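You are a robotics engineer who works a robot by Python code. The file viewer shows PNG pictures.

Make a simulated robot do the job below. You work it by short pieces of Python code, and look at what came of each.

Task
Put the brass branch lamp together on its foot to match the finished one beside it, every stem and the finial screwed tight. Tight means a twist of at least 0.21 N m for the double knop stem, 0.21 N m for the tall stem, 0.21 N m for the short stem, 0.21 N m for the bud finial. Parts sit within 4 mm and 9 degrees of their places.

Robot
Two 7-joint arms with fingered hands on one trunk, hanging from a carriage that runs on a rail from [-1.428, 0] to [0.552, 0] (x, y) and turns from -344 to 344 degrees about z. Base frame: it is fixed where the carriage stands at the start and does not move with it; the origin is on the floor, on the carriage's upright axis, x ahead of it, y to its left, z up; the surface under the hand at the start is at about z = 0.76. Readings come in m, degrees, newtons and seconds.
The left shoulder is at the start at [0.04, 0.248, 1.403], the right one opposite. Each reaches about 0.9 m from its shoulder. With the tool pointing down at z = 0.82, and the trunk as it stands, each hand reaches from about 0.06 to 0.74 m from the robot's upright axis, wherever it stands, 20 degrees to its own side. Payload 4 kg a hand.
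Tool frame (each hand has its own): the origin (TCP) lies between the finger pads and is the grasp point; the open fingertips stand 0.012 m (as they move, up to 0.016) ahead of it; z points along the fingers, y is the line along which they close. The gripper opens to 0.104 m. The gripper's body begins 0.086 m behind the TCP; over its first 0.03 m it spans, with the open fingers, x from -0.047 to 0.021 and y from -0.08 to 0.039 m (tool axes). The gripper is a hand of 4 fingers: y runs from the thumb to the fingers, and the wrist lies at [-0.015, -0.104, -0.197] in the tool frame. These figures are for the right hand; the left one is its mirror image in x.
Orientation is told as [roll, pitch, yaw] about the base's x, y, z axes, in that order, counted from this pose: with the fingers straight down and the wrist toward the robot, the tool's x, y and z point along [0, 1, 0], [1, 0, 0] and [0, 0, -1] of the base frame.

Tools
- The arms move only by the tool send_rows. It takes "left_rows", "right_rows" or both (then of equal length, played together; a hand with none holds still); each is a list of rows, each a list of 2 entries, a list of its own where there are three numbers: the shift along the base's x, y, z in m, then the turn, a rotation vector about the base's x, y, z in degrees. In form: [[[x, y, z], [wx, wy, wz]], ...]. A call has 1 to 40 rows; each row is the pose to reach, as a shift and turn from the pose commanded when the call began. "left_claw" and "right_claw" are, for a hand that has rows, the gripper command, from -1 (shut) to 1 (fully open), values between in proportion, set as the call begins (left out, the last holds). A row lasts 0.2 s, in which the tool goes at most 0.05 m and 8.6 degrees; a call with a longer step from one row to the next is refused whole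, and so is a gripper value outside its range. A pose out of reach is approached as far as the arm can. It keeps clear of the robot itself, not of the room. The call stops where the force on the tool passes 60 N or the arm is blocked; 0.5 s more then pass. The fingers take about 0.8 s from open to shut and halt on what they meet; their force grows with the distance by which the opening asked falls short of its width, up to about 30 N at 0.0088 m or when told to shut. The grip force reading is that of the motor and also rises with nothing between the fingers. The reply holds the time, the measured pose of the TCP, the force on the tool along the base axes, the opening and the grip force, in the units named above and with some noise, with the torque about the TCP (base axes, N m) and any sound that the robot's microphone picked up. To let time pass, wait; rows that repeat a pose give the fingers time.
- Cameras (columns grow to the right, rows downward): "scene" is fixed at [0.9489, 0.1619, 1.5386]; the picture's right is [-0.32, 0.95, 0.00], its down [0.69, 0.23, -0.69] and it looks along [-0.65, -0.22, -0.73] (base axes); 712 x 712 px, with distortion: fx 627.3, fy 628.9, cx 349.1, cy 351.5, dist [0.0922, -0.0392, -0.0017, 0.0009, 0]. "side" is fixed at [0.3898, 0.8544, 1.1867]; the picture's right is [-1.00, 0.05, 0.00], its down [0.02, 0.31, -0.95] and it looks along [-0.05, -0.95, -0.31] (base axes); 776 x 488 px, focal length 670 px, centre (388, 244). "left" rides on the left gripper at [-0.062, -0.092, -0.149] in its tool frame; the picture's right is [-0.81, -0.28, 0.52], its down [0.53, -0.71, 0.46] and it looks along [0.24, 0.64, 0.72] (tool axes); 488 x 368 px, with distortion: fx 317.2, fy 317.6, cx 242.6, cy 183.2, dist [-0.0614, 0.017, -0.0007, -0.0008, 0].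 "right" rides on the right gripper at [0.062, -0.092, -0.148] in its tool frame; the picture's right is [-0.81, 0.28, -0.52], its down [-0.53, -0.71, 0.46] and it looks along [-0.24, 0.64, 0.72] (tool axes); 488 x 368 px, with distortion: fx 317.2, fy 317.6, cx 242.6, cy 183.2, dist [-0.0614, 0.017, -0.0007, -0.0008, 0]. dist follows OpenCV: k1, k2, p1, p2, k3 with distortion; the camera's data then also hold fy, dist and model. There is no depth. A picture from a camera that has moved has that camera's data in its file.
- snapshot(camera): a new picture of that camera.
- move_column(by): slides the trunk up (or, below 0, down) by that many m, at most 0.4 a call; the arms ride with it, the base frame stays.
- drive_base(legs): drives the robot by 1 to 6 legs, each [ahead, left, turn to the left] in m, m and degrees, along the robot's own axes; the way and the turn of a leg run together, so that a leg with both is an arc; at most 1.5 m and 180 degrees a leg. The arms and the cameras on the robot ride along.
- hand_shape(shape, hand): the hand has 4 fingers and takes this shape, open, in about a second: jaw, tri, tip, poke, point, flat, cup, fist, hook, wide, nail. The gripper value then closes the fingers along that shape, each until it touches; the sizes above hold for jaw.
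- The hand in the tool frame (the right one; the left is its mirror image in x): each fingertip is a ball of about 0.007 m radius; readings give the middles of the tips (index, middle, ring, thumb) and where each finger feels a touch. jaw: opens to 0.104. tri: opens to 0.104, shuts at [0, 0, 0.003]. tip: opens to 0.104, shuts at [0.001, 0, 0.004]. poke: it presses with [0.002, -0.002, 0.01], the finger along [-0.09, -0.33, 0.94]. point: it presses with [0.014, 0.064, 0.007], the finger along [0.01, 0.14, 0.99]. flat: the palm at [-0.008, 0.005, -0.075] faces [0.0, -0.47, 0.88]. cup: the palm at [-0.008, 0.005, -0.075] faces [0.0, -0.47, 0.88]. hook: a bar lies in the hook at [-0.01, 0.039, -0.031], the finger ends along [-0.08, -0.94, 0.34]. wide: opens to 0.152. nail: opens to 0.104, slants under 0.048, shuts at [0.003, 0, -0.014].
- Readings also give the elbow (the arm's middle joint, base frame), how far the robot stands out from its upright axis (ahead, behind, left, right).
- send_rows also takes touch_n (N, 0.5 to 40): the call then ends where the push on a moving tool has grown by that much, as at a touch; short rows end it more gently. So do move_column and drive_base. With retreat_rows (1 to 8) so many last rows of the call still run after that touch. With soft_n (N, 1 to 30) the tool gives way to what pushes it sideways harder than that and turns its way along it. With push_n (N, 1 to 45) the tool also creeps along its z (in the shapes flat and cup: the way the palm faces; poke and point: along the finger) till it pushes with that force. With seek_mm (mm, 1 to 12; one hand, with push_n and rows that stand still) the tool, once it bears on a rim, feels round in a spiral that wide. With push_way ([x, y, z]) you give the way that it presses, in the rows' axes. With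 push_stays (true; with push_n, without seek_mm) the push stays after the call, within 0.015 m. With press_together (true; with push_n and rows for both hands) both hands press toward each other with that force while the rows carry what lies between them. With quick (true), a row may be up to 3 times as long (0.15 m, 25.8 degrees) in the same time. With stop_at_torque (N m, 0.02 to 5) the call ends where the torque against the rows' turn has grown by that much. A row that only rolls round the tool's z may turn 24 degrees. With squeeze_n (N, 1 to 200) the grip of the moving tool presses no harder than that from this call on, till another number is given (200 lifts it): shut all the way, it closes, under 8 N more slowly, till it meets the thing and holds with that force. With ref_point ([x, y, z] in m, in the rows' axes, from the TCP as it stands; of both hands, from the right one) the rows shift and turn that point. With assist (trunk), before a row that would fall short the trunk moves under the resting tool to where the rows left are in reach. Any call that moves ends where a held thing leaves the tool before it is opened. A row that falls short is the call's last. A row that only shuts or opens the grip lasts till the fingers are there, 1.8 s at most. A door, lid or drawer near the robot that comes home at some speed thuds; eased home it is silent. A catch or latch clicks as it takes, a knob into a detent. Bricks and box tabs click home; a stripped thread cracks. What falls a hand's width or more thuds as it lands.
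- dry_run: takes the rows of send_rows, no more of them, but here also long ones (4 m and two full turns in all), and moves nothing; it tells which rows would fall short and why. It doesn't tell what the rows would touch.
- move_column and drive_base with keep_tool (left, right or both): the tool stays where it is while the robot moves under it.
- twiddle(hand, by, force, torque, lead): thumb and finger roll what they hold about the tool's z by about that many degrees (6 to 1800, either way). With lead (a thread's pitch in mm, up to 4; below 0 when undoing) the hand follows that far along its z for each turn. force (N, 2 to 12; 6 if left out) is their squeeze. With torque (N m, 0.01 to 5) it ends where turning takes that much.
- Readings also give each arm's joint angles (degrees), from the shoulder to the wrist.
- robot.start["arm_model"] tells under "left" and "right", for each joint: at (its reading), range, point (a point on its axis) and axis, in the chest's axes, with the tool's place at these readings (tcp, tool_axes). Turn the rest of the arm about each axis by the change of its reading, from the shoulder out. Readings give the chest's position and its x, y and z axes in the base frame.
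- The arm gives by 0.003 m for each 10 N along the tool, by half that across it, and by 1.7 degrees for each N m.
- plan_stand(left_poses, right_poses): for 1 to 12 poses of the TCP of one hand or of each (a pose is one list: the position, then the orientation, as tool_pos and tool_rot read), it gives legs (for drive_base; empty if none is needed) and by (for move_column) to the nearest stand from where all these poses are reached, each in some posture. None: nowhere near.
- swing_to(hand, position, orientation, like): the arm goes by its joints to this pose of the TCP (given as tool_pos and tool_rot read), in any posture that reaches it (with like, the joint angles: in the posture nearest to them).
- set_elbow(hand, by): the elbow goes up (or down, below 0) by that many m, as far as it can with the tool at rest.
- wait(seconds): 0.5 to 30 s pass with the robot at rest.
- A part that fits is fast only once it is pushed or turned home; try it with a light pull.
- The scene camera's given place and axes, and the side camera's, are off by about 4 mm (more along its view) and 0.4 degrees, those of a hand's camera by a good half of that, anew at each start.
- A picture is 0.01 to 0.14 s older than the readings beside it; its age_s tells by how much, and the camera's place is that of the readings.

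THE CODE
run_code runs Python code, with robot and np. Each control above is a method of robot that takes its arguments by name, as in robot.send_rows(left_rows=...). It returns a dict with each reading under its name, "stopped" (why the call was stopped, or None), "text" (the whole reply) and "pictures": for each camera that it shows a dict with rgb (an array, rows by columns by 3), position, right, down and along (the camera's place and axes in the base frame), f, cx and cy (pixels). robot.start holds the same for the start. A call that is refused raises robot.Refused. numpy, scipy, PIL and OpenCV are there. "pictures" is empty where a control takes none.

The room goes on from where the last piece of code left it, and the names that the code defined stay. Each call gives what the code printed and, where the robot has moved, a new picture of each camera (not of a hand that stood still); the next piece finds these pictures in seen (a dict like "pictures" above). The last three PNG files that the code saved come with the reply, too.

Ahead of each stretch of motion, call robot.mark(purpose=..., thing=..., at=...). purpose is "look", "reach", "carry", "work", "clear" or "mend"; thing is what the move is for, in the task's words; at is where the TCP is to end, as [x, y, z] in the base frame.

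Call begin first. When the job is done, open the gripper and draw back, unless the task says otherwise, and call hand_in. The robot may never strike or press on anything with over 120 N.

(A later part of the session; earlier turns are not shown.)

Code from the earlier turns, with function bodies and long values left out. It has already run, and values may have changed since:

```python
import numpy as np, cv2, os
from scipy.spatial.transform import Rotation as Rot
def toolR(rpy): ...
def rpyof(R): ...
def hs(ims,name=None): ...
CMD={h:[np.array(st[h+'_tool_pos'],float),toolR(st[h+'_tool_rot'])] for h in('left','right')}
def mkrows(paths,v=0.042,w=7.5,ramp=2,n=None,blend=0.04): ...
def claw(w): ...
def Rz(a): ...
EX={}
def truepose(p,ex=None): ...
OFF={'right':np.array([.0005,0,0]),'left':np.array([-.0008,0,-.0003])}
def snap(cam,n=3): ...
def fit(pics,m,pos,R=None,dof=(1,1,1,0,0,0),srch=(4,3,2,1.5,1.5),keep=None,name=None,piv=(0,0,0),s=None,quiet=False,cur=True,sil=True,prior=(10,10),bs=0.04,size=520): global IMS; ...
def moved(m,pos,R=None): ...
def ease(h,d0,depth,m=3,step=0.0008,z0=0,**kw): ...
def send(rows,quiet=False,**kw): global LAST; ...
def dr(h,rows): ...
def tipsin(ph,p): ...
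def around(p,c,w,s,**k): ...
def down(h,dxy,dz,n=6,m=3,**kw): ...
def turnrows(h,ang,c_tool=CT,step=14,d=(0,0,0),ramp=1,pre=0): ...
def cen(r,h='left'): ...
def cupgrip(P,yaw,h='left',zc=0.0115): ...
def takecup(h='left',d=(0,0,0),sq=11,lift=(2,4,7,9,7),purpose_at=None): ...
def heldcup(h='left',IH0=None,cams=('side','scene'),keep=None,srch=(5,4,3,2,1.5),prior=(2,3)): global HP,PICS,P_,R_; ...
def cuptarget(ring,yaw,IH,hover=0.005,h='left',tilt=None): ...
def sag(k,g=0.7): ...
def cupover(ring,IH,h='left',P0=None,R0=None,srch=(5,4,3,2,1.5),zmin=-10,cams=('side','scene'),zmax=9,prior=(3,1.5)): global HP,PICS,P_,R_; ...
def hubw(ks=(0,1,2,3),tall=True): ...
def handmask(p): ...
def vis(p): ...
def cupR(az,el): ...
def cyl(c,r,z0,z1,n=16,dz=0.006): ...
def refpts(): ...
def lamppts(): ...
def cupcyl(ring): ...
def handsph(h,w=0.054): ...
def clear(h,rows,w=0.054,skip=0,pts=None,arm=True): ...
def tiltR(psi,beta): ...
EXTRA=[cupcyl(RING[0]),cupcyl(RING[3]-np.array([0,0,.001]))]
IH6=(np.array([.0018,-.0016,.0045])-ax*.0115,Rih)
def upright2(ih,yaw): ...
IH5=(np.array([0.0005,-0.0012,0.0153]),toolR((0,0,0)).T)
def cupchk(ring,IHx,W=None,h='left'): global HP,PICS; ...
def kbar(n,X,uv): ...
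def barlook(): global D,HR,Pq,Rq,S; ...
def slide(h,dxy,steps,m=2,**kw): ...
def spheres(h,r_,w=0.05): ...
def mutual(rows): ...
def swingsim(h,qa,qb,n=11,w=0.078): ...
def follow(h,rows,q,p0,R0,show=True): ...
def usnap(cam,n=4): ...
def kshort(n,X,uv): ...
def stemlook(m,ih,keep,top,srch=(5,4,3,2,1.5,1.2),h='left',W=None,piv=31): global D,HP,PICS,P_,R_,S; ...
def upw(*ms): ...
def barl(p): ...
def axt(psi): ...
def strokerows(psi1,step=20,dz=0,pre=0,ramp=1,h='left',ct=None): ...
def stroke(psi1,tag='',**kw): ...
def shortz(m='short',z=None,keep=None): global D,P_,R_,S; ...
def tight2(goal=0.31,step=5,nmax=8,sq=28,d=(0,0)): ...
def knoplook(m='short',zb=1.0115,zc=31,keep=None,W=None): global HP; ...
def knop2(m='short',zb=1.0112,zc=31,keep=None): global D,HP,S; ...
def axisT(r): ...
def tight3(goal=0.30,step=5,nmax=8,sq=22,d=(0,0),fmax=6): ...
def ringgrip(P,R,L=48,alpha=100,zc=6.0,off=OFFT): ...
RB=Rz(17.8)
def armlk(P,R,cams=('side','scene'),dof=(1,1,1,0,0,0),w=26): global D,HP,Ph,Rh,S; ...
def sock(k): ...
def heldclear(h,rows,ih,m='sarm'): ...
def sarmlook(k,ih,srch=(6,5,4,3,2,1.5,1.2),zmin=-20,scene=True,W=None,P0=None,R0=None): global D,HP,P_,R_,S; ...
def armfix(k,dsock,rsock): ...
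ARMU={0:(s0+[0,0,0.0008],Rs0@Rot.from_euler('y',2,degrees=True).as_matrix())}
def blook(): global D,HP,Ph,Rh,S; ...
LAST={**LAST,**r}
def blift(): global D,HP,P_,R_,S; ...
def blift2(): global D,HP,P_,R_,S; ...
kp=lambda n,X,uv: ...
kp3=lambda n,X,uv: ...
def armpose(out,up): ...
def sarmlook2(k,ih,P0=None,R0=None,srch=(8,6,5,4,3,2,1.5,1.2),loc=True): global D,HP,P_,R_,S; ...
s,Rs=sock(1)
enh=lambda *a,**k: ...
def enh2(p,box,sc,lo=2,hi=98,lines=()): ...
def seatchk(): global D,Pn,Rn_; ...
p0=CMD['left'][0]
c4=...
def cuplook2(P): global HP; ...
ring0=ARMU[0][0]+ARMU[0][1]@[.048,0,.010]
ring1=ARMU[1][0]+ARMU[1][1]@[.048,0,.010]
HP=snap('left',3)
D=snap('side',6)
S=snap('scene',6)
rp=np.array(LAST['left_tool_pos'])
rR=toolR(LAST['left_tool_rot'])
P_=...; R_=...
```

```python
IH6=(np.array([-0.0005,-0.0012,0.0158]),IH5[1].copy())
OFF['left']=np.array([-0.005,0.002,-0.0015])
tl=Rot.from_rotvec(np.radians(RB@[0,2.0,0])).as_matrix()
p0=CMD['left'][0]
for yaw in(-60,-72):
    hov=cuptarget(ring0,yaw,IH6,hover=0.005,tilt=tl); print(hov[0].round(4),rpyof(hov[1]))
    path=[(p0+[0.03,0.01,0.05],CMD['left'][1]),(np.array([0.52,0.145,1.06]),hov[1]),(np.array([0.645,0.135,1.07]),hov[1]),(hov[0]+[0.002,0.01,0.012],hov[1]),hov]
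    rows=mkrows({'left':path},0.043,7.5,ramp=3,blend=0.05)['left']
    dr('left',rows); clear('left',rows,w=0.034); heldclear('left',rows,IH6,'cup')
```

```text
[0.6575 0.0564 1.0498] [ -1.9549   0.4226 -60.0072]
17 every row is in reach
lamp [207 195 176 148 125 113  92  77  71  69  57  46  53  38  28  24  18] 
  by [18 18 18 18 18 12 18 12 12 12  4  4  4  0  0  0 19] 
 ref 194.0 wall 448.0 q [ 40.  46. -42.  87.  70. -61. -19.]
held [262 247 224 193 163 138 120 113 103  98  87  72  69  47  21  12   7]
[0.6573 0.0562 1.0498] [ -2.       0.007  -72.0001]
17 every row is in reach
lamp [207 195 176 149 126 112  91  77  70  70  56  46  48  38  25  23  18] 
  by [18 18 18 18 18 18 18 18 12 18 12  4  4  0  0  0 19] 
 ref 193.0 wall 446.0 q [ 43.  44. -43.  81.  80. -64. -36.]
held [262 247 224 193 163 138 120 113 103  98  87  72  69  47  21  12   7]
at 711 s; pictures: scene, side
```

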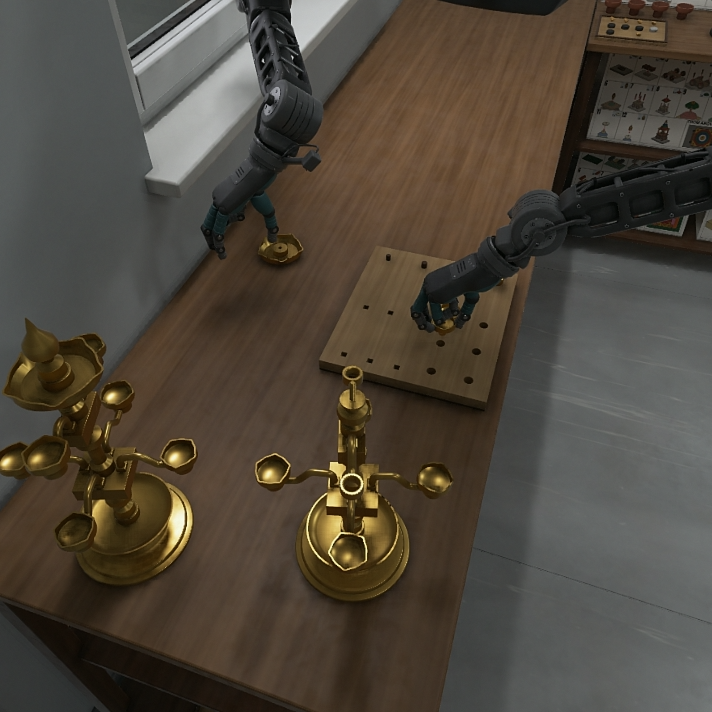

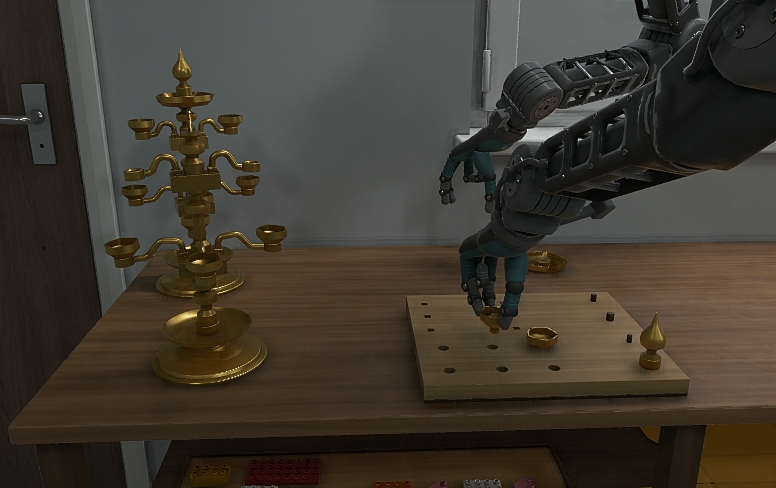

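```python
hov=cuptarget(ring0,-62,IH6,hover=0.0045,tilt=tl)
path=[(p0+[0.03,0.01,0.05],CMD['left'][1]),(np.array([0.52,0.145,1.06]),hov[1]),(np.array([0.645,0.135,1.07]),hov[1]),(hov[0]+[0.002,0.01,0.012],hov[1]),hov]
rows=mkrows({'left':path},0.043,7.5,ramp=3,blend=0.05)['left']
r=send({'left':rows}); print(cen(r))
def cupup(ring,IHx,P0=None):
    global D,S,HP,P_,R_
    D=usnap('side',8); S=usnap('scene',8); HP=snap('left',3)
    rp=np.array(LAST['left_tool_pos']); rR=toolR(LAST['left_tool_rot'])
    P0=rp+rR@IHx[0] if P0 is None else P0; R0=rR@IHx[1]
    print('by reading',((P0+R0@[0,0,-.009]-ring)*1000).round(1))
    P_,R_=fit([D,S],'cup',P0,R0,dof=(1,1,1,1,1,0),piv=(0,0,4),srch=(5,4,3,2,1.5),prior=(3,1.5),size=420,keep=lambda n,X,uv:(X[:,2]<9),quiet=True)
    tip=P_+R_@[0,0,-.009]; print('peg tip - ring top mm',np.round((tip-ring)*1000,2),'lean',np.round(np.degrees(R_[:2,2]),1))
    hs(IMS+[around(HP,ring,50,4.2,gain=1.5)],'a.png')
    hs([enh(D,ring+[0,0,.005],20,13),enh(S,ring+[0,0,.01],25,10.4)],'b.png'); return tip
tip=cupup(ring0,IH6)
```

```text
t 714.5 stopped: None
  left pos [0.6523, 0.0586, 1.0472] rot [-1.2, -0.1, -61.5] d(mm) [-5.2  2.2 -2.1] F [1.1, 1.7, 1.1] T [0.02, 0.0, -0.02] w 0.0301 ff 11.1
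    q [39.9, 45.6, -41.6, 86.9, 71.0, -60.3, -21.4] elbow [0.3443, 0.3816, 1.2309] tips [[-0.0083, 0.0218, 0.0048], [0.0089, 0.021, 0.0032], [0.0254, -0.0041, -0.0656], [0.0008, -0.0235, 0.0026]]
  | left_touch: [[-0.0081, 0.0168, 0.0038], [0.0046, 0.0181, 0.0026], -, [0.0015, -0.0193, 0.0026]]
[[ 0.1 -0.4 19. ]
 [-0.7 -0.2 23.3]]
by reading [-0.1  0.1  3.9]
peg tip - ring top mm [-1.02 -0.64  1.01] lean [0.2 0.2]
at 717 s; pictures: scene, left, side, a.png, b.png
```

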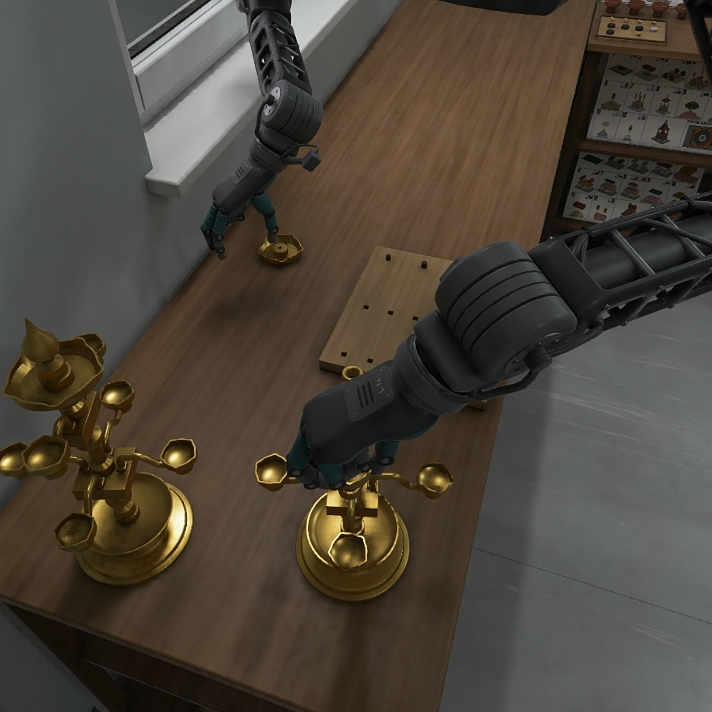

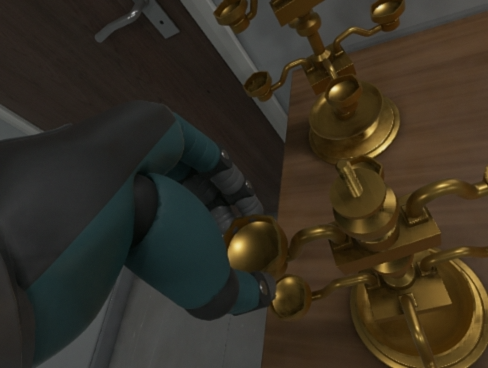

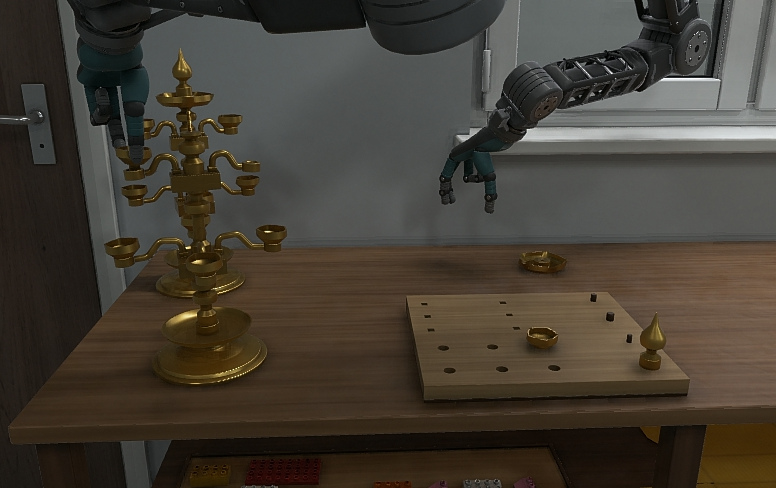

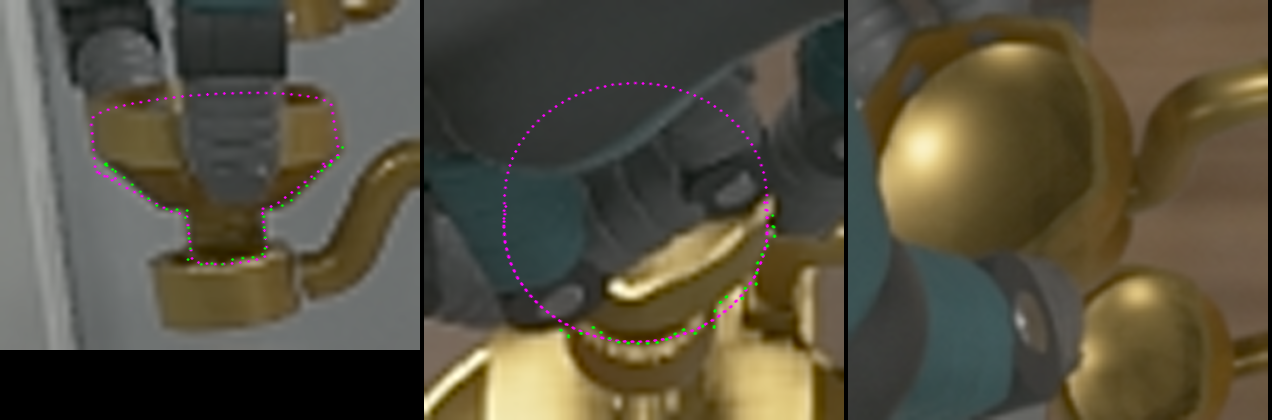

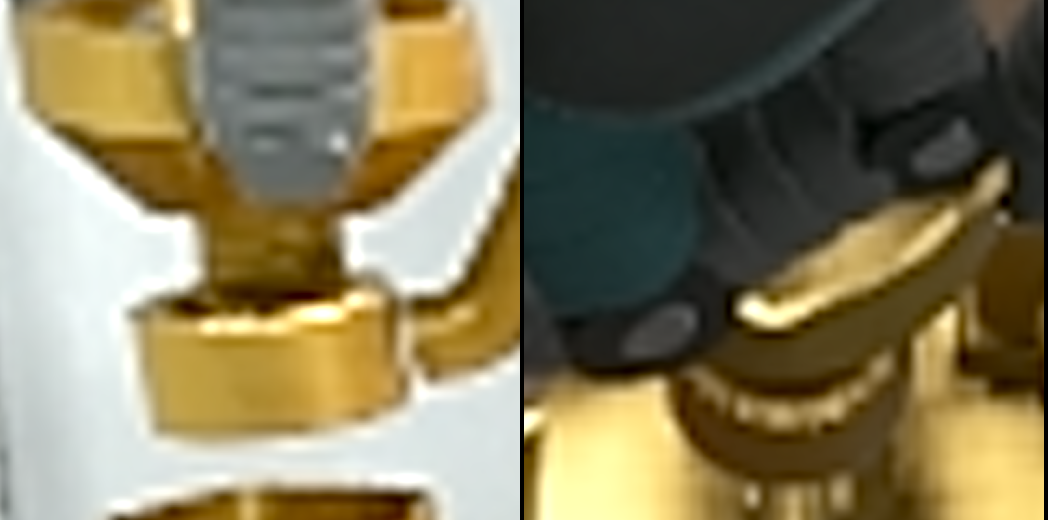

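```python
r=ease('left',(0.7,0.6),10.8,m=1,step=0.0017,touch_n=3)
D=usnap('side',8); S=usnap('scene',4)
hs([enh(D,ring0+[0,0,.005],22,12),enh(S,ring0+[0,0,.01],25,10.4)],'b.png')
```

```text
t 718.9 stopped: stopped in row 8 (left hand): the force on the tool changed by as much as was asked; the commanded pose now lies on the row's line, as far along as the tool got
  left pos [0.6544, 0.0591, 1.0395] rot [-1.3, -0.1, -61.7] d(mm) [-3.8  2.1 -2.1] F [0.2, 0.3, 0.1] T [0.0, 0.01, -0.01] w 0.0296 ff 11.0
    q [39.6, 45.1, -41.7, 85.7, 71.1, -59.7, -22.4] elbow [0.3441, 0.3765, 1.2284] tips [[-0.0092, 0.021, 0.0042], [0.0085, 0.0209, 0.0043], [0.0254, -0.0041, -0.0656], [-0.0007, -0.0256, 0.0031]]
  | left_touch: [[-0.0076, 0.0173, 0.0039], [0.0056, 0.0165, 0.0037], -, [0.0005, -0.0187, 0.0027]]
at 720 s; pictures: scene, left, side, b.png
```

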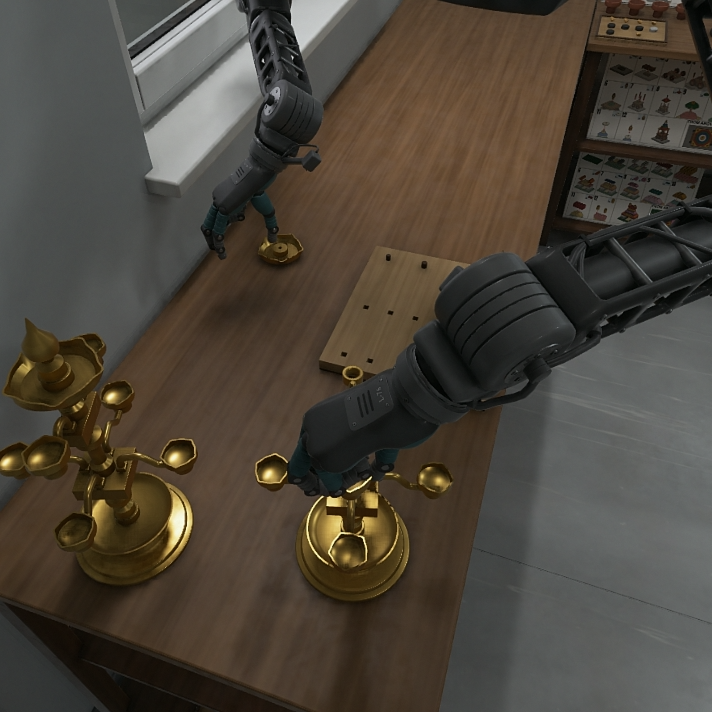

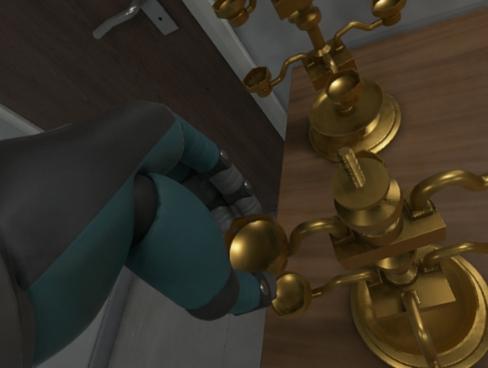

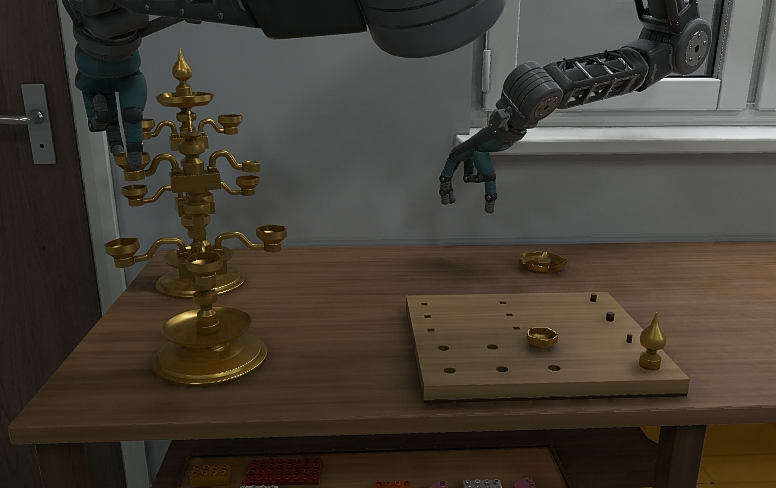

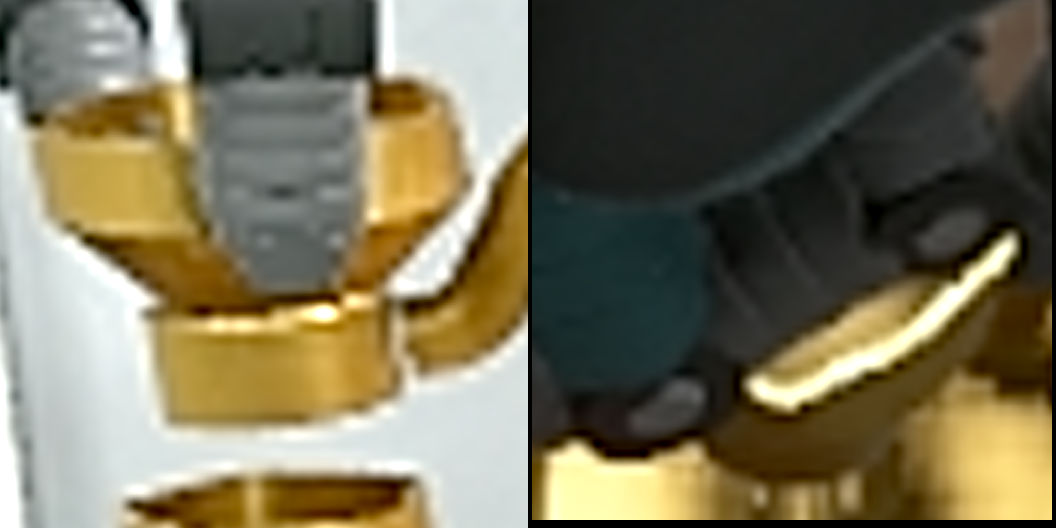

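```python
EXTRA.append(np.vstack(moved('cup',ring0)['prims']))
c3=np.array([0.149,0.070,0.7854])
OFF['left']=np.array([-0.0042,0.0,-0.003])
g=cupgrip(c3,-70); p0=CMD['left'][0]; R0=CMD['left'][1]
path=[(p0+[0,0.002,0.03],R0),(np.array([0.645,0.135,1.075]),R0),(np.array([0.52,0.145,1.06]),R0),(g[0]+[0.06,0.012,0.09],g[1]),(g[0]+[0,0,0.026],g[1])]
rows=mkrows({'left':path},0.044,7.5,ramp=2,blend=0.03)['left']
rows=np.vstack([[0,0,0.0005,0,0,0],[0,0,0.002,0,0,0],rows]); print((rows[:6]*[1000,1000,1000,1,1,1]).round(1))
dr('left',rows); o=clear('left',rows,w=0.056)
```

```text
[[  0.    0.    0.5   0.    0.    0. ]
 [  0.    0.    2.    0.    0.    0. ]
 [ -0.2   2.1  14.4   0.    0.    0. ]
 [ -3.9  24.3  30.6   0.    0.    0. ]
 [-15.   66.3  32.4   0.    0.    0. ]
 [-54.2  81.3  28.5   0.    0.    0. ]]
19 every row is in reach
lamp [  2   2  11  21  25  39  37  50  66  64  80 109 128 152 181 214 244 265 277] 
  by [19 19 19  8  0  8  4 12  4 12 12 18 12 18 18 18 18 18 18] 
 ref 181.0 wall 436.0 q [-32.  49. -49. 122. -13. -30.  22.]
at 724 s; pictures: scene, side
```

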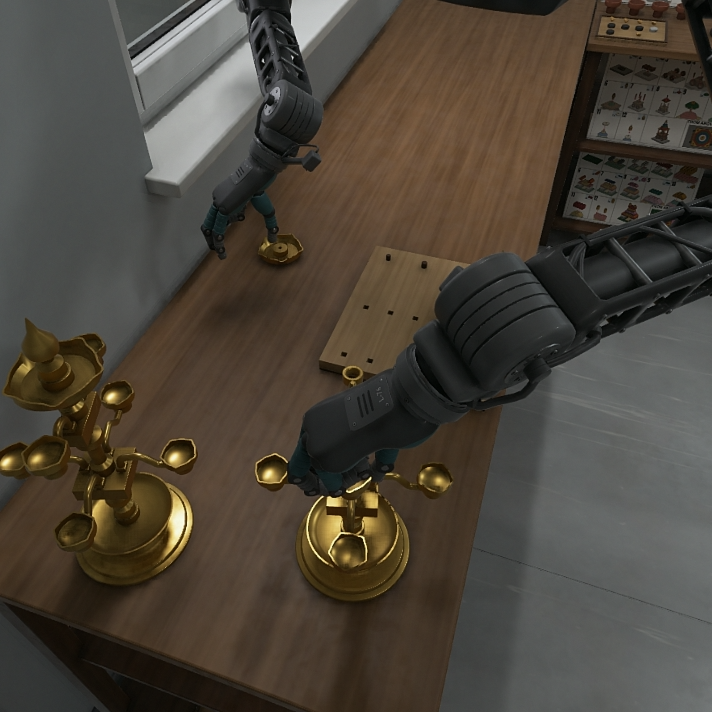

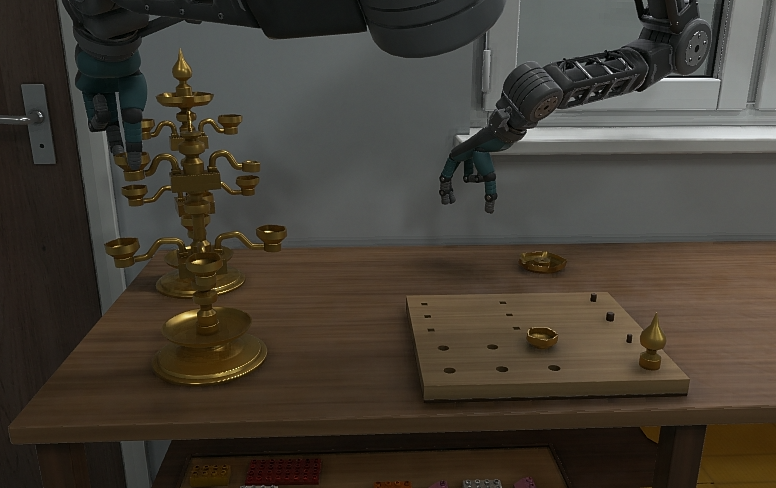

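```python
robot.mark(purpose='reach',thing='cup (for the near upper ring)',at=[0.149,0.068,0.826])
r=send({'left':rows},left_claw=claw(0.056))
D=snap('side',6); S=snap('scene',6)
c3,_=fit([D,S],'cup',c3,Rz(20),dof=(1,1,0,0,0,0),srch=(5,4,3,2,1.5),prior=(2,4),size=400,keep=lambda n,X,uv:(X[:,2]>2)&((uv[:,0]<546) if n=='side' else (uv[:,1]>308))); A=IMS[:]
HP=snap('left',3); EX[id(HP)]=np.r_[np.array(LAST['left_tool_pos'])-(CMD['left'][0]+OFF['left']),0,0,0]; tp,tR=truepose(HP)
print('by fixed',(tR.T@(c3+[0,0,.0115]-tp)*1000).round(1))
Ph,Rh=fit([HP],'cup',c3,Rz(20),dof=(1,1,1,0,0,0),srch=(4,3,2,1.5),prior=(2,2),size=450,keep=lambda n,X,uv:(X[:,2]>2)&(uv[:,1]<287))
print('by hand',(tR.T@(Ph+[0,0,.0115]-tp)*1000).round(1))
hs(A+IMS+[enh(usnap('side',4),ring0+[-0.03,0,0.005],50,4.5)],'a.png')
```

```text
t 729.3 stopped: None
  left pos [0.1493, 0.0701, 0.8261] rot [0.6, -0.3, -69.7] d(mm) [-4.5  1.8 -3.1] F [0.2, -0.5, 0.0] T [-0.02, 0.02, 0.0] w 0.0577 ff 0.0
    q [-32.4, 49.5, -49.3, 122.0, -15.6, -29.7, 24.0] elbow [0.0825, 0.478, 1.1983] tips [[-0.0089, 0.0355, 0.0045], [0.0087, 0.0354, 0.0044], [0.0249, -0.0068, -0.0559], [0.0001, -0.0374, 0.0033]]
fit pos [0.1488 0.0693 0.7854] rpy [ 0.  0. 20.] n [33, 43] bias [ 0.03 -0.09] med 0.22 sd [0.3 0.3]
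by fixed [-1.   0.4 29.2]
fit pos [0.1471 0.0697 0.7849] rpy [ 0.  0. 20.] n [150] bias [0.04] med 0.21 sd [0.36 0.28 0.76]
by hand [-2.5 -0.6 29.7]
at 729 s; pictures: scene, left, side, a.png
```

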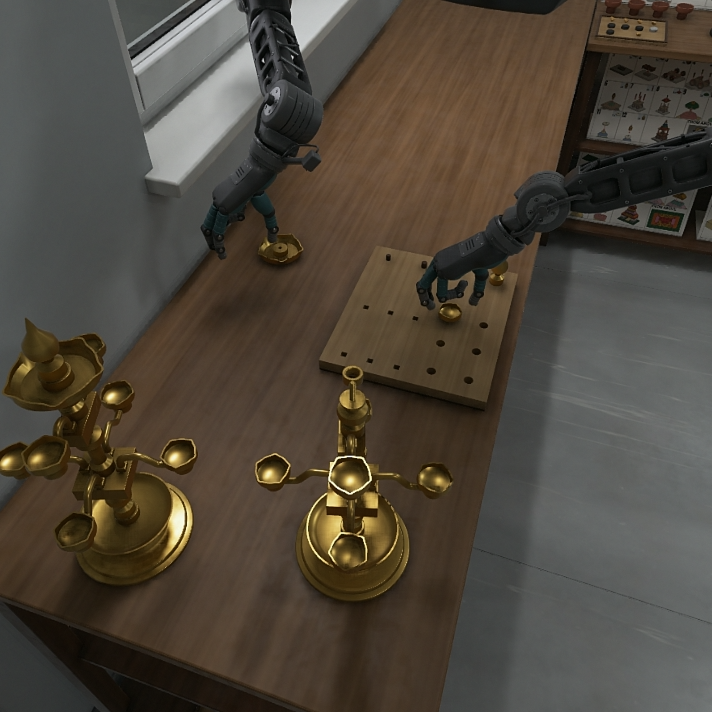

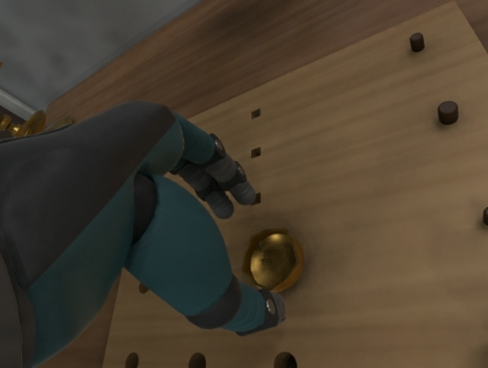

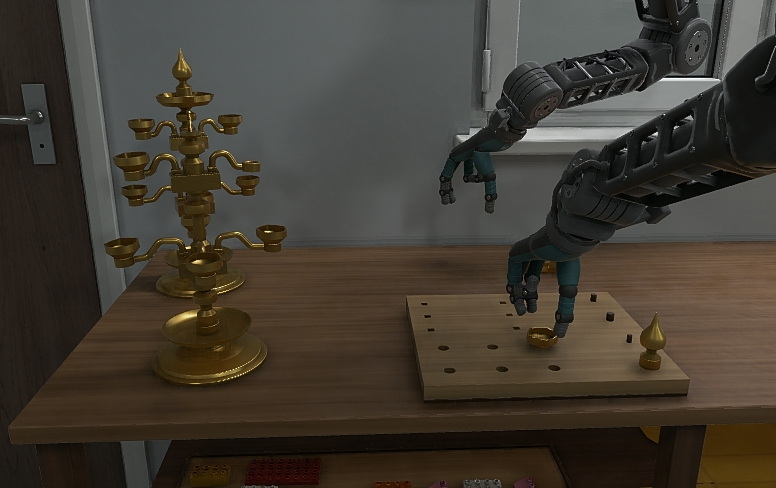

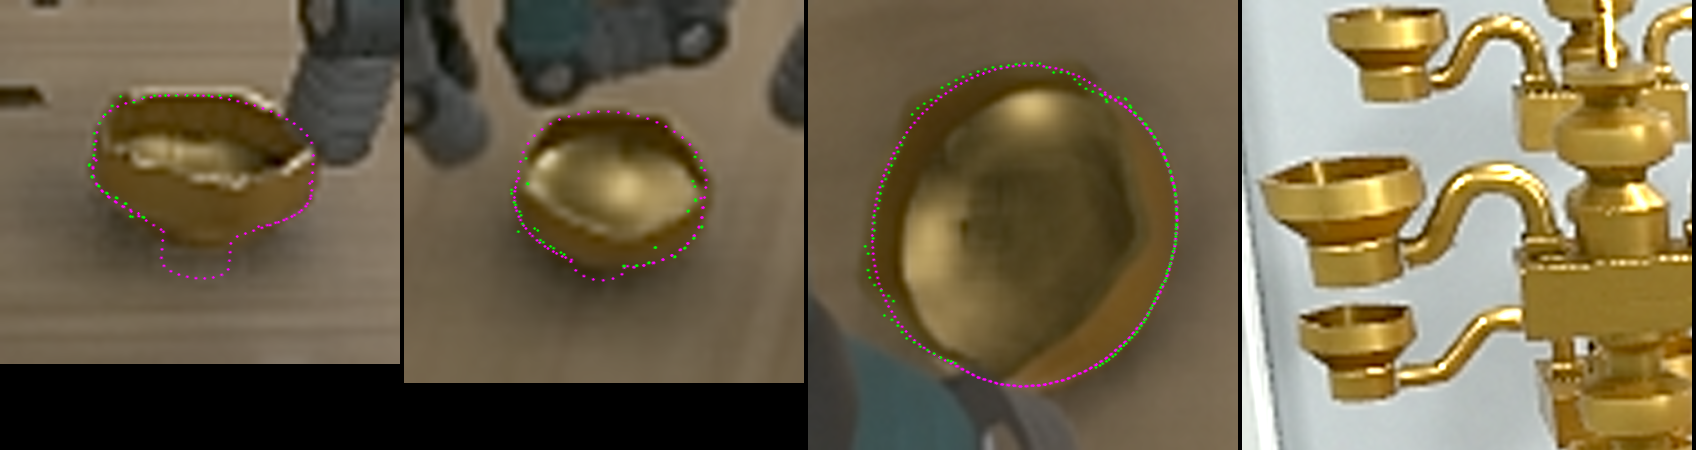

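```python
robot.mark(purpose='reach',thing='cup (for the near upper ring)',at=[0.1485,0.068,0.800])
r=down('left',(-0.6,-1.2),24.8,n=5)
tp=np.array(r['left_tool_pos']); tR=toolR(r['left_tool_rot']); a=tR.T@(c3+[0,0,.0115]-tp)*1000; print(a.round(1))
if np.hypot(a[0],a[1]+1)<2.5 and 0.5<a[2]<5:
    d=tR@[a[0]-0.2,a[1]+1.0,0]*0.6; d[2]=(3.0-a[2])*0.5; print(d.round(1))
    ok=takecup(d=d,lift=(2,3,5,8,8,5),purpose_at=[0.519,0.017,1.045])
    print(cen(LAST))
    HP=snap('left',3); D=snap('side',6); S=snap('scene',6)
    rp=np.array(LAST['left_tool_pos']); rR=toolR(LAST['left_tool_rot'])
    P_,R_=fit([D,S],'cup',rp+rR@[0,-.0012,.0155],Rz(20),dof=(1,1,1,1,1,0),piv=(0,0,4),srch=(5,4,3,2,1.5),prior=(3,2),size=420,keep=lambda n,X,uv:(X[:,2]<9)); 
    print((rR.T@(P_-rp)*1000).round(1),np.degrees(R_[:2,2]).round(1)); hs(IMS,'a.png')
```

```text
t 730.8 stopped: None
  left pos [0.1488, 0.0716, 0.8017] rot [0.6, -0.3, -69.7] d(mm) [-4.4  4.5 -2.7] F [0.6, -0.3, -0.4] T [-0.01, -0.06, 0.01] w 0.0577 ff 0.1
    q [-31.3, 47.0, -49.7, 116.8, -16.1, -26.8, 23.8] elbow [0.0783, 0.4683, 1.1878] tips [[-0.0089, 0.0355, 0.0045], [0.0087, 0.0354, 0.0044], [0.0249, -0.0068, -0.0559], [0.0001, -0.0374, 0.0033]]
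[-0.8  2.1  4.8]
at 731 s; pictures: scene, left, side
```

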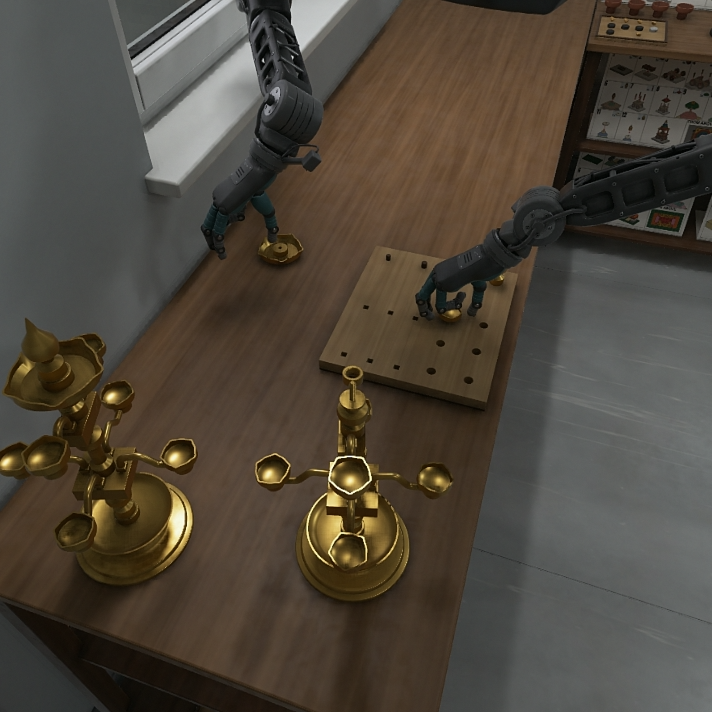

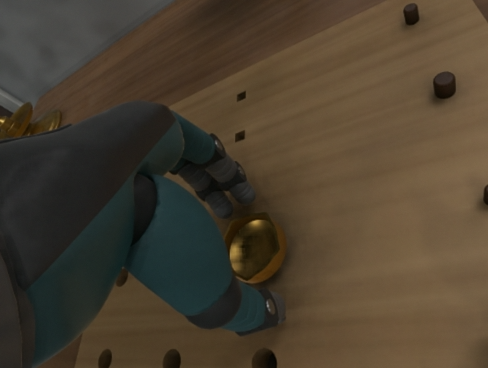

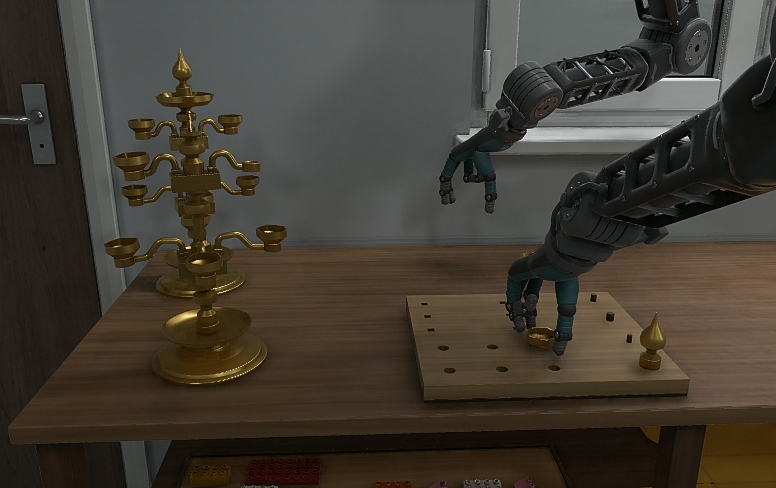

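```python
ok=takecup(d=(0.0,-1.9,-1.5),lift=(2,3,5,8,8,5),purpose_at=[0.519,0.017,1.045])
print(cen(LAST))
HP=snap('left',3); D=snap('side',6); S=snap('scene',6)
rp=np.array(LAST['left_tool_pos']); rR=toolR(LAST['left_tool_rot'])
P_,R_=fit([D,S],'cup',rp+rR@[0,-.0012,.0155],Rz(20),dof=(1,1,1,1,1,0),piv=(0,0,4),srch=(5,4,3,2,1.5),prior=(3,2),size=420,keep=lambda n,X,uv:(X[:,2]<9)); 
print((rR.T@(P_-rp)*1000).round(1),np.degrees(R_[:2,2]).round(1)); hs(IMS,'a.png')
IH7=(rR.T@(P_-rp),IH5[1].copy())
OFF['left']=np.array([-0.0045,0.0018,-0.003])
tl1=Rot.from_rotvec(np.radians(Rs@[0,1.5,0])).as_matrix(); p0=CMD['left'][0]
for yaw in(-70,-85):
    hov=cuptarget(ring1,yaw,IH7,hover=0.005,tilt=tl1); print(hov[0].round(4),rpyof(hov[1]))
    path=[(p0+[0.03,-0.003,0.05],CMD['left'][1]),(hov[0]+[-0.07,0,0.018],hov[1]),(hov[0]+[-0.012,0.0,0.012],hov[1]),hov]
    rows=mkrows({'left':path},0.043,7.5,ramp=3,blend=0.05)['left']
    dr('left',rows); clear('left',rows,w=0.034); heldclear('left',rows,IH7,'cup')
```

```text
t 732.3 stopped: None
  left pos [0.1491, 0.0672, 0.7981] rot [0.6, -0.3, -69.7] d(mm) [-4.1  2.  -4.8] F [0.1, 0.0, -0.7] T [0.03, 0.05, 0.01] w 0.0309 ff 11.2
    q [-30.8, 46.5, -50.0, 116.3, -15.9, -26.8, 23.5] elbow [0.0786, 0.4657, 1.1839] tips [[-0.0091, 0.0221, 0.0038], [0.0081, 0.0228, 0.0044], [0.0247, -0.007, -0.0582], [0.0001, -0.0251, 0.0029]]
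  | left_mean force: [-0.05, -0.16, 0.21]
  | left_touch: [[-0.0085, 0.0172, 0.0039], [0.0074, 0.0171, 0.0037], -, [0.0, -0.0196, 0.0027]]
  | right_mean force: [-0.08, 0.14, -0.08]
ok True
t 734.1 stopped: None
  left pos [0.1478, 0.068, 0.8329] rot [0.6, -0.3, -69.7] d(mm) [-5.4  2.8 -1. ] F [0.1, 0.4, -1.2] T [0.01, -0.01, -0.01] w 0.0296 ff 11.2
    q [-32.9, 49.6, -49.1, 123.2, -15.4, -30.7, 23.6] elbow [0.0811, 0.4775, 1.198] tips [[-0.0092, 0.0202, 0.0041], [0.0088, 0.0211, 0.0042], [0.0258, -0.005, -0.0645], [0.0004, -0.0257, 0.0026]]
  | left_touch: [[-0.0084, 0.017, 0.0037], [0.0072, 0.0159, 0.0041], -, [0.0006, -0.0198, 0.0029]]
[[-1.8 -0.9 19.1]
 [ 0.9 -1.6 24.1]]
fit pos [0.1472 0.0699 0.818 ] rpy [-0.2 -0.9 20. ] n [33, 40] bias [ 0.07 -0.19] med 0.2 sd [0.31 0.36 0.37 0.99 0.74]
[-0.1 -2.  14.9] [-0.9 -0.1]
[0.524  0.0131 1.0509] [  1.4989  -0.0576 -70.0008]
14 every row is in reach
lamp [270 257 236 206 177 153 132 102  83  65  43  31  24  17] 
  by [18 18 18 18 18 18 18 18 18  8  8  8  8 19] 
 ref 181.0 wall 402.0 q [ 26.  49. -39. 113.  60. -62. -11.]
held [322 306 282 247 212 178 148 125 102  70  46  21  12   7]
[0.5235 0.0129 1.0509] [  1.4627   0.3323 -84.9958]
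14 every row is in reach
lamp [270 257 236 207 179 156 136 108  90  70  48  33  24  17] 
  by [18 18 18 18 18 18 18 18 18  8  8  8 19 19] 
 ref 181.0 wall 403.0 q [ 32.  49. -42. 108.  73. -64. -30.]
held [322 306 282 247 212 178 148 125 102  70  46  21  12   7]
at 734 s; pictures: scene, left, side, a.png
```

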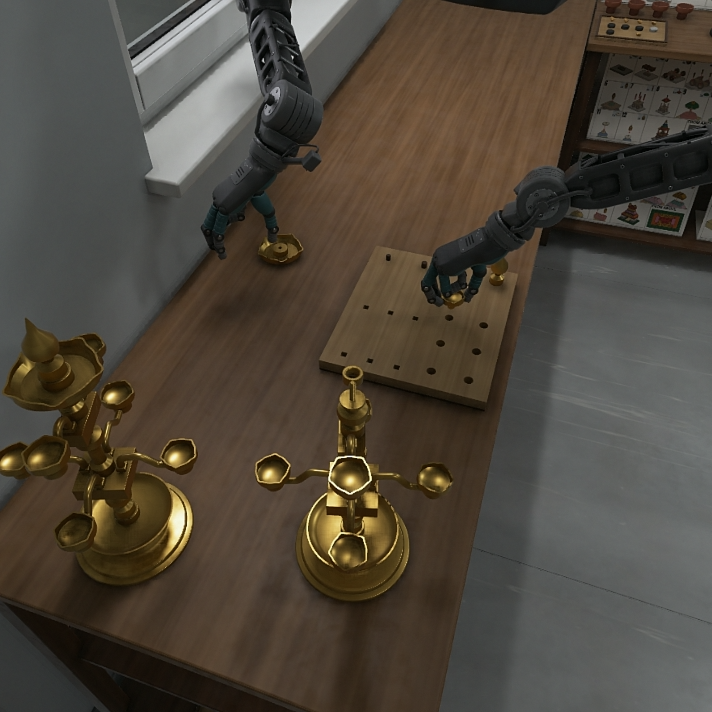

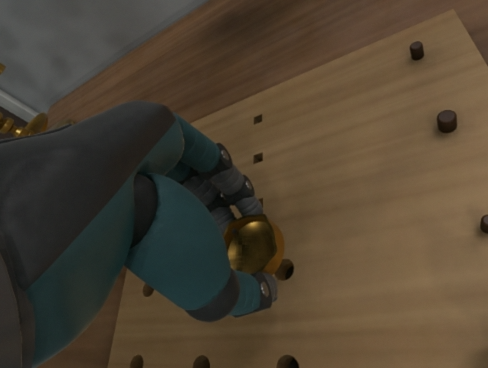

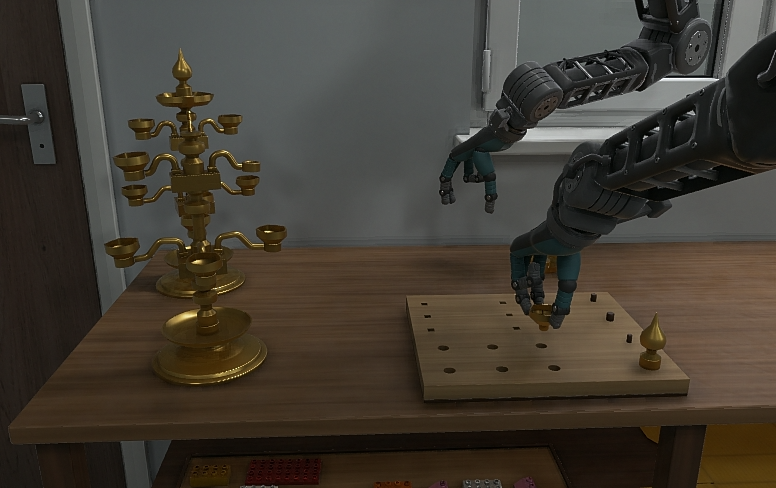

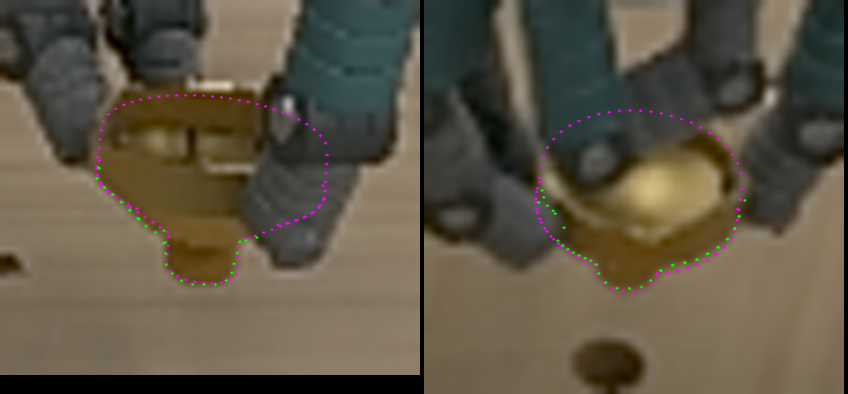

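```python
hov=cuptarget(ring1,-78,IH7,hover=0.0055,tilt=tl1)
path=[(p0+[0.03,-0.003,0.05],CMD['left'][1]),(hov[0]+[-0.07,0,0.018],hov[1]),(hov[0]+[-0.012,0.0,0.012],hov[1]),hov]
rows=mkrows({'left':path},0.043,7.5,ramp=3,blend=0.05)['left']
r=send({'left':rows}); print(cen(r))
tip=cupup(ring1,IH7)
```

```text
t 737.2 stopped: None
  left pos [0.5185, 0.0169, 1.0493] rot [1.8, 0.0, -77.4] d(mm) [-5.2  3.9 -2.1] F [0.4, -0.4, 0.0] T [0.0, -0.01, -0.04] w 0.0303 ff 10.5
    q [29.8, 50.5, -42.1, 110.9, 66.8, -61.2, -19.6] elbow [0.3079, 0.4121, 1.2212] tips [[-0.0092, 0.0202, 0.0041], [0.0088, 0.0211, 0.0042], [0.0256, -0.0039, -0.0641], [-0.0012, -0.0266, 0.0031]]
  | left_touch: [[-0.0069, 0.0168, 0.0047], [0.0083, 0.0157, 0.0035], -, [0.0004, -0.0209, 0.0027]]
[[-0.6 -1.5 19.4]
 [ 0.9 -2.2 24.5]]
by reading [-0.4  2.2  6.4]
peg tip - ring top mm [-1.39 -0.02  4.59] lean [-0.7 -0.9]
at 737 s; pictures: scene, left, side, a.png, b.png
```

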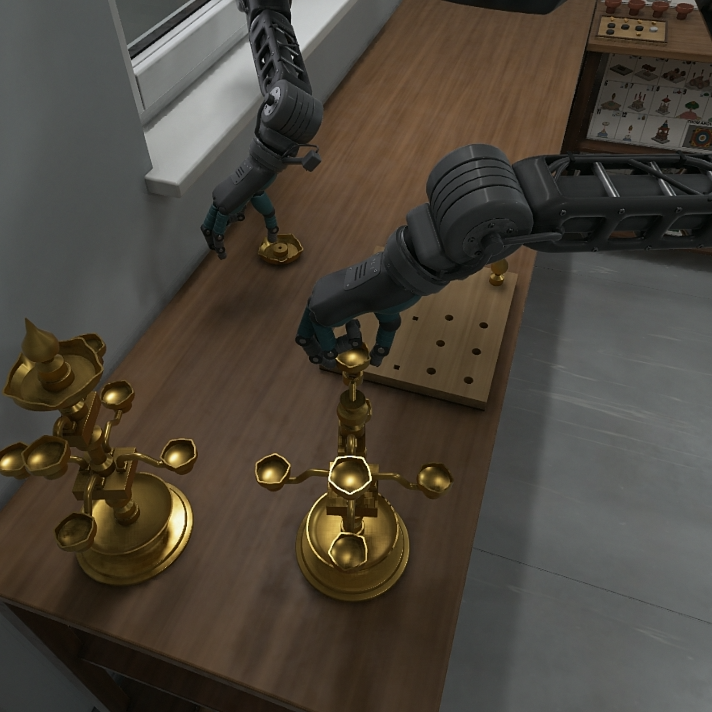

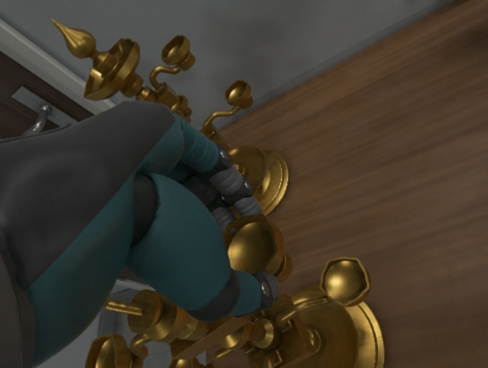

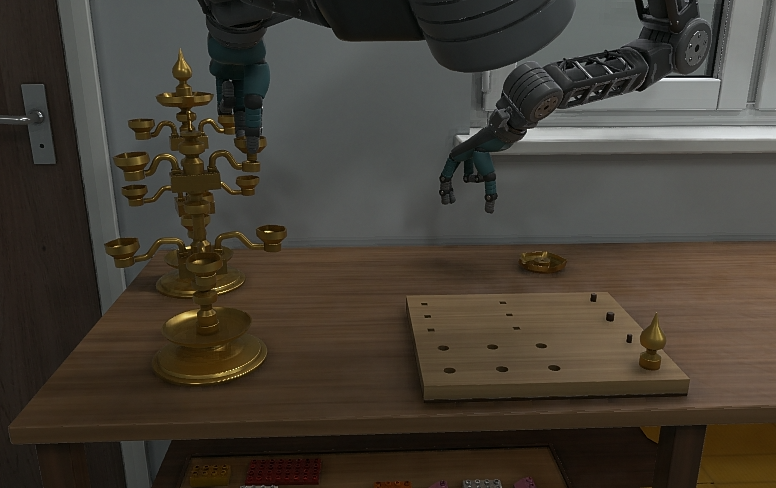

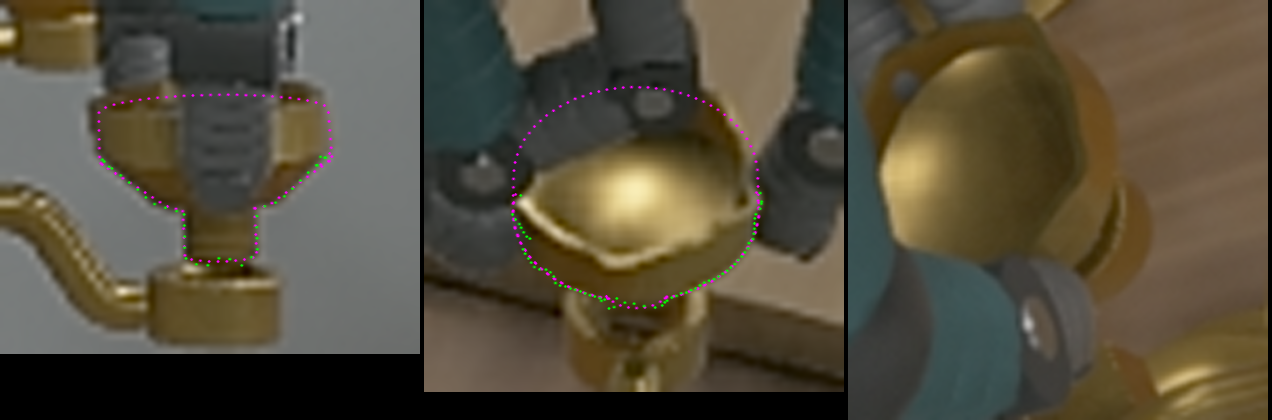

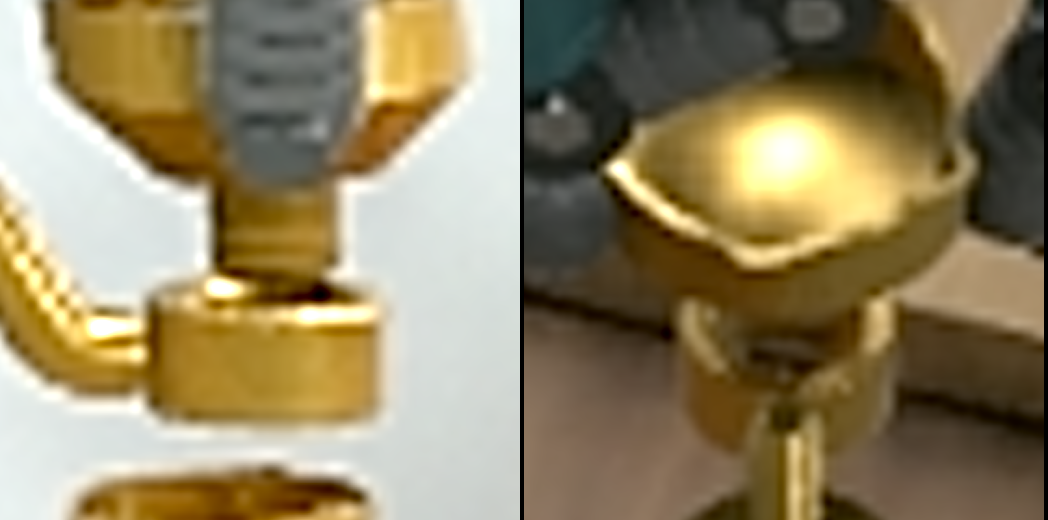

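```python
r=ease('left',(0.9,0.2),13.8,m=1,step=0.0018,touch_n=3)
D=usnap('side',8); S=usnap('scene',4)
hs([enh(D,ring1+[0,0,.005],22,12),enh(S,ring1+[0,0,.01],25,10.4)],'b.png')
```

```text
t 739.8 stopped: stopped in row 9 (left hand): the force on the tool changed by as much as was asked; the commanded pose now lies on the row's line, as far along as the tool got
  left pos [0.5208, 0.0156, 1.0378] rot [1.9, 0.0, -77.2] d(mm) [-3.8  2.4 -3.1] F [0.2, -0.4, 0.5] T [0.05, -0.04, -0.01] w 0.0307 ff 11.4
    q [28.9, 50.2, -42.6, 109.9, 66.1, -59.9, -20.4] elbow [0.3067, 0.4131, 1.2162] tips [[-0.0092, 0.0202, 0.0041], [0.0092, 0.0205, 0.0042], [0.0256, -0.0039, -0.0641], [-0.0012, -0.0266, 0.0031]]
  | left_touch: [[-0.0065, 0.0158, 0.0048], [0.0083, 0.0166, 0.0039], -, [-0.0007, -0.0213, 0.0033]]
at 741 s; pictures: scene, left, side, b.png
```

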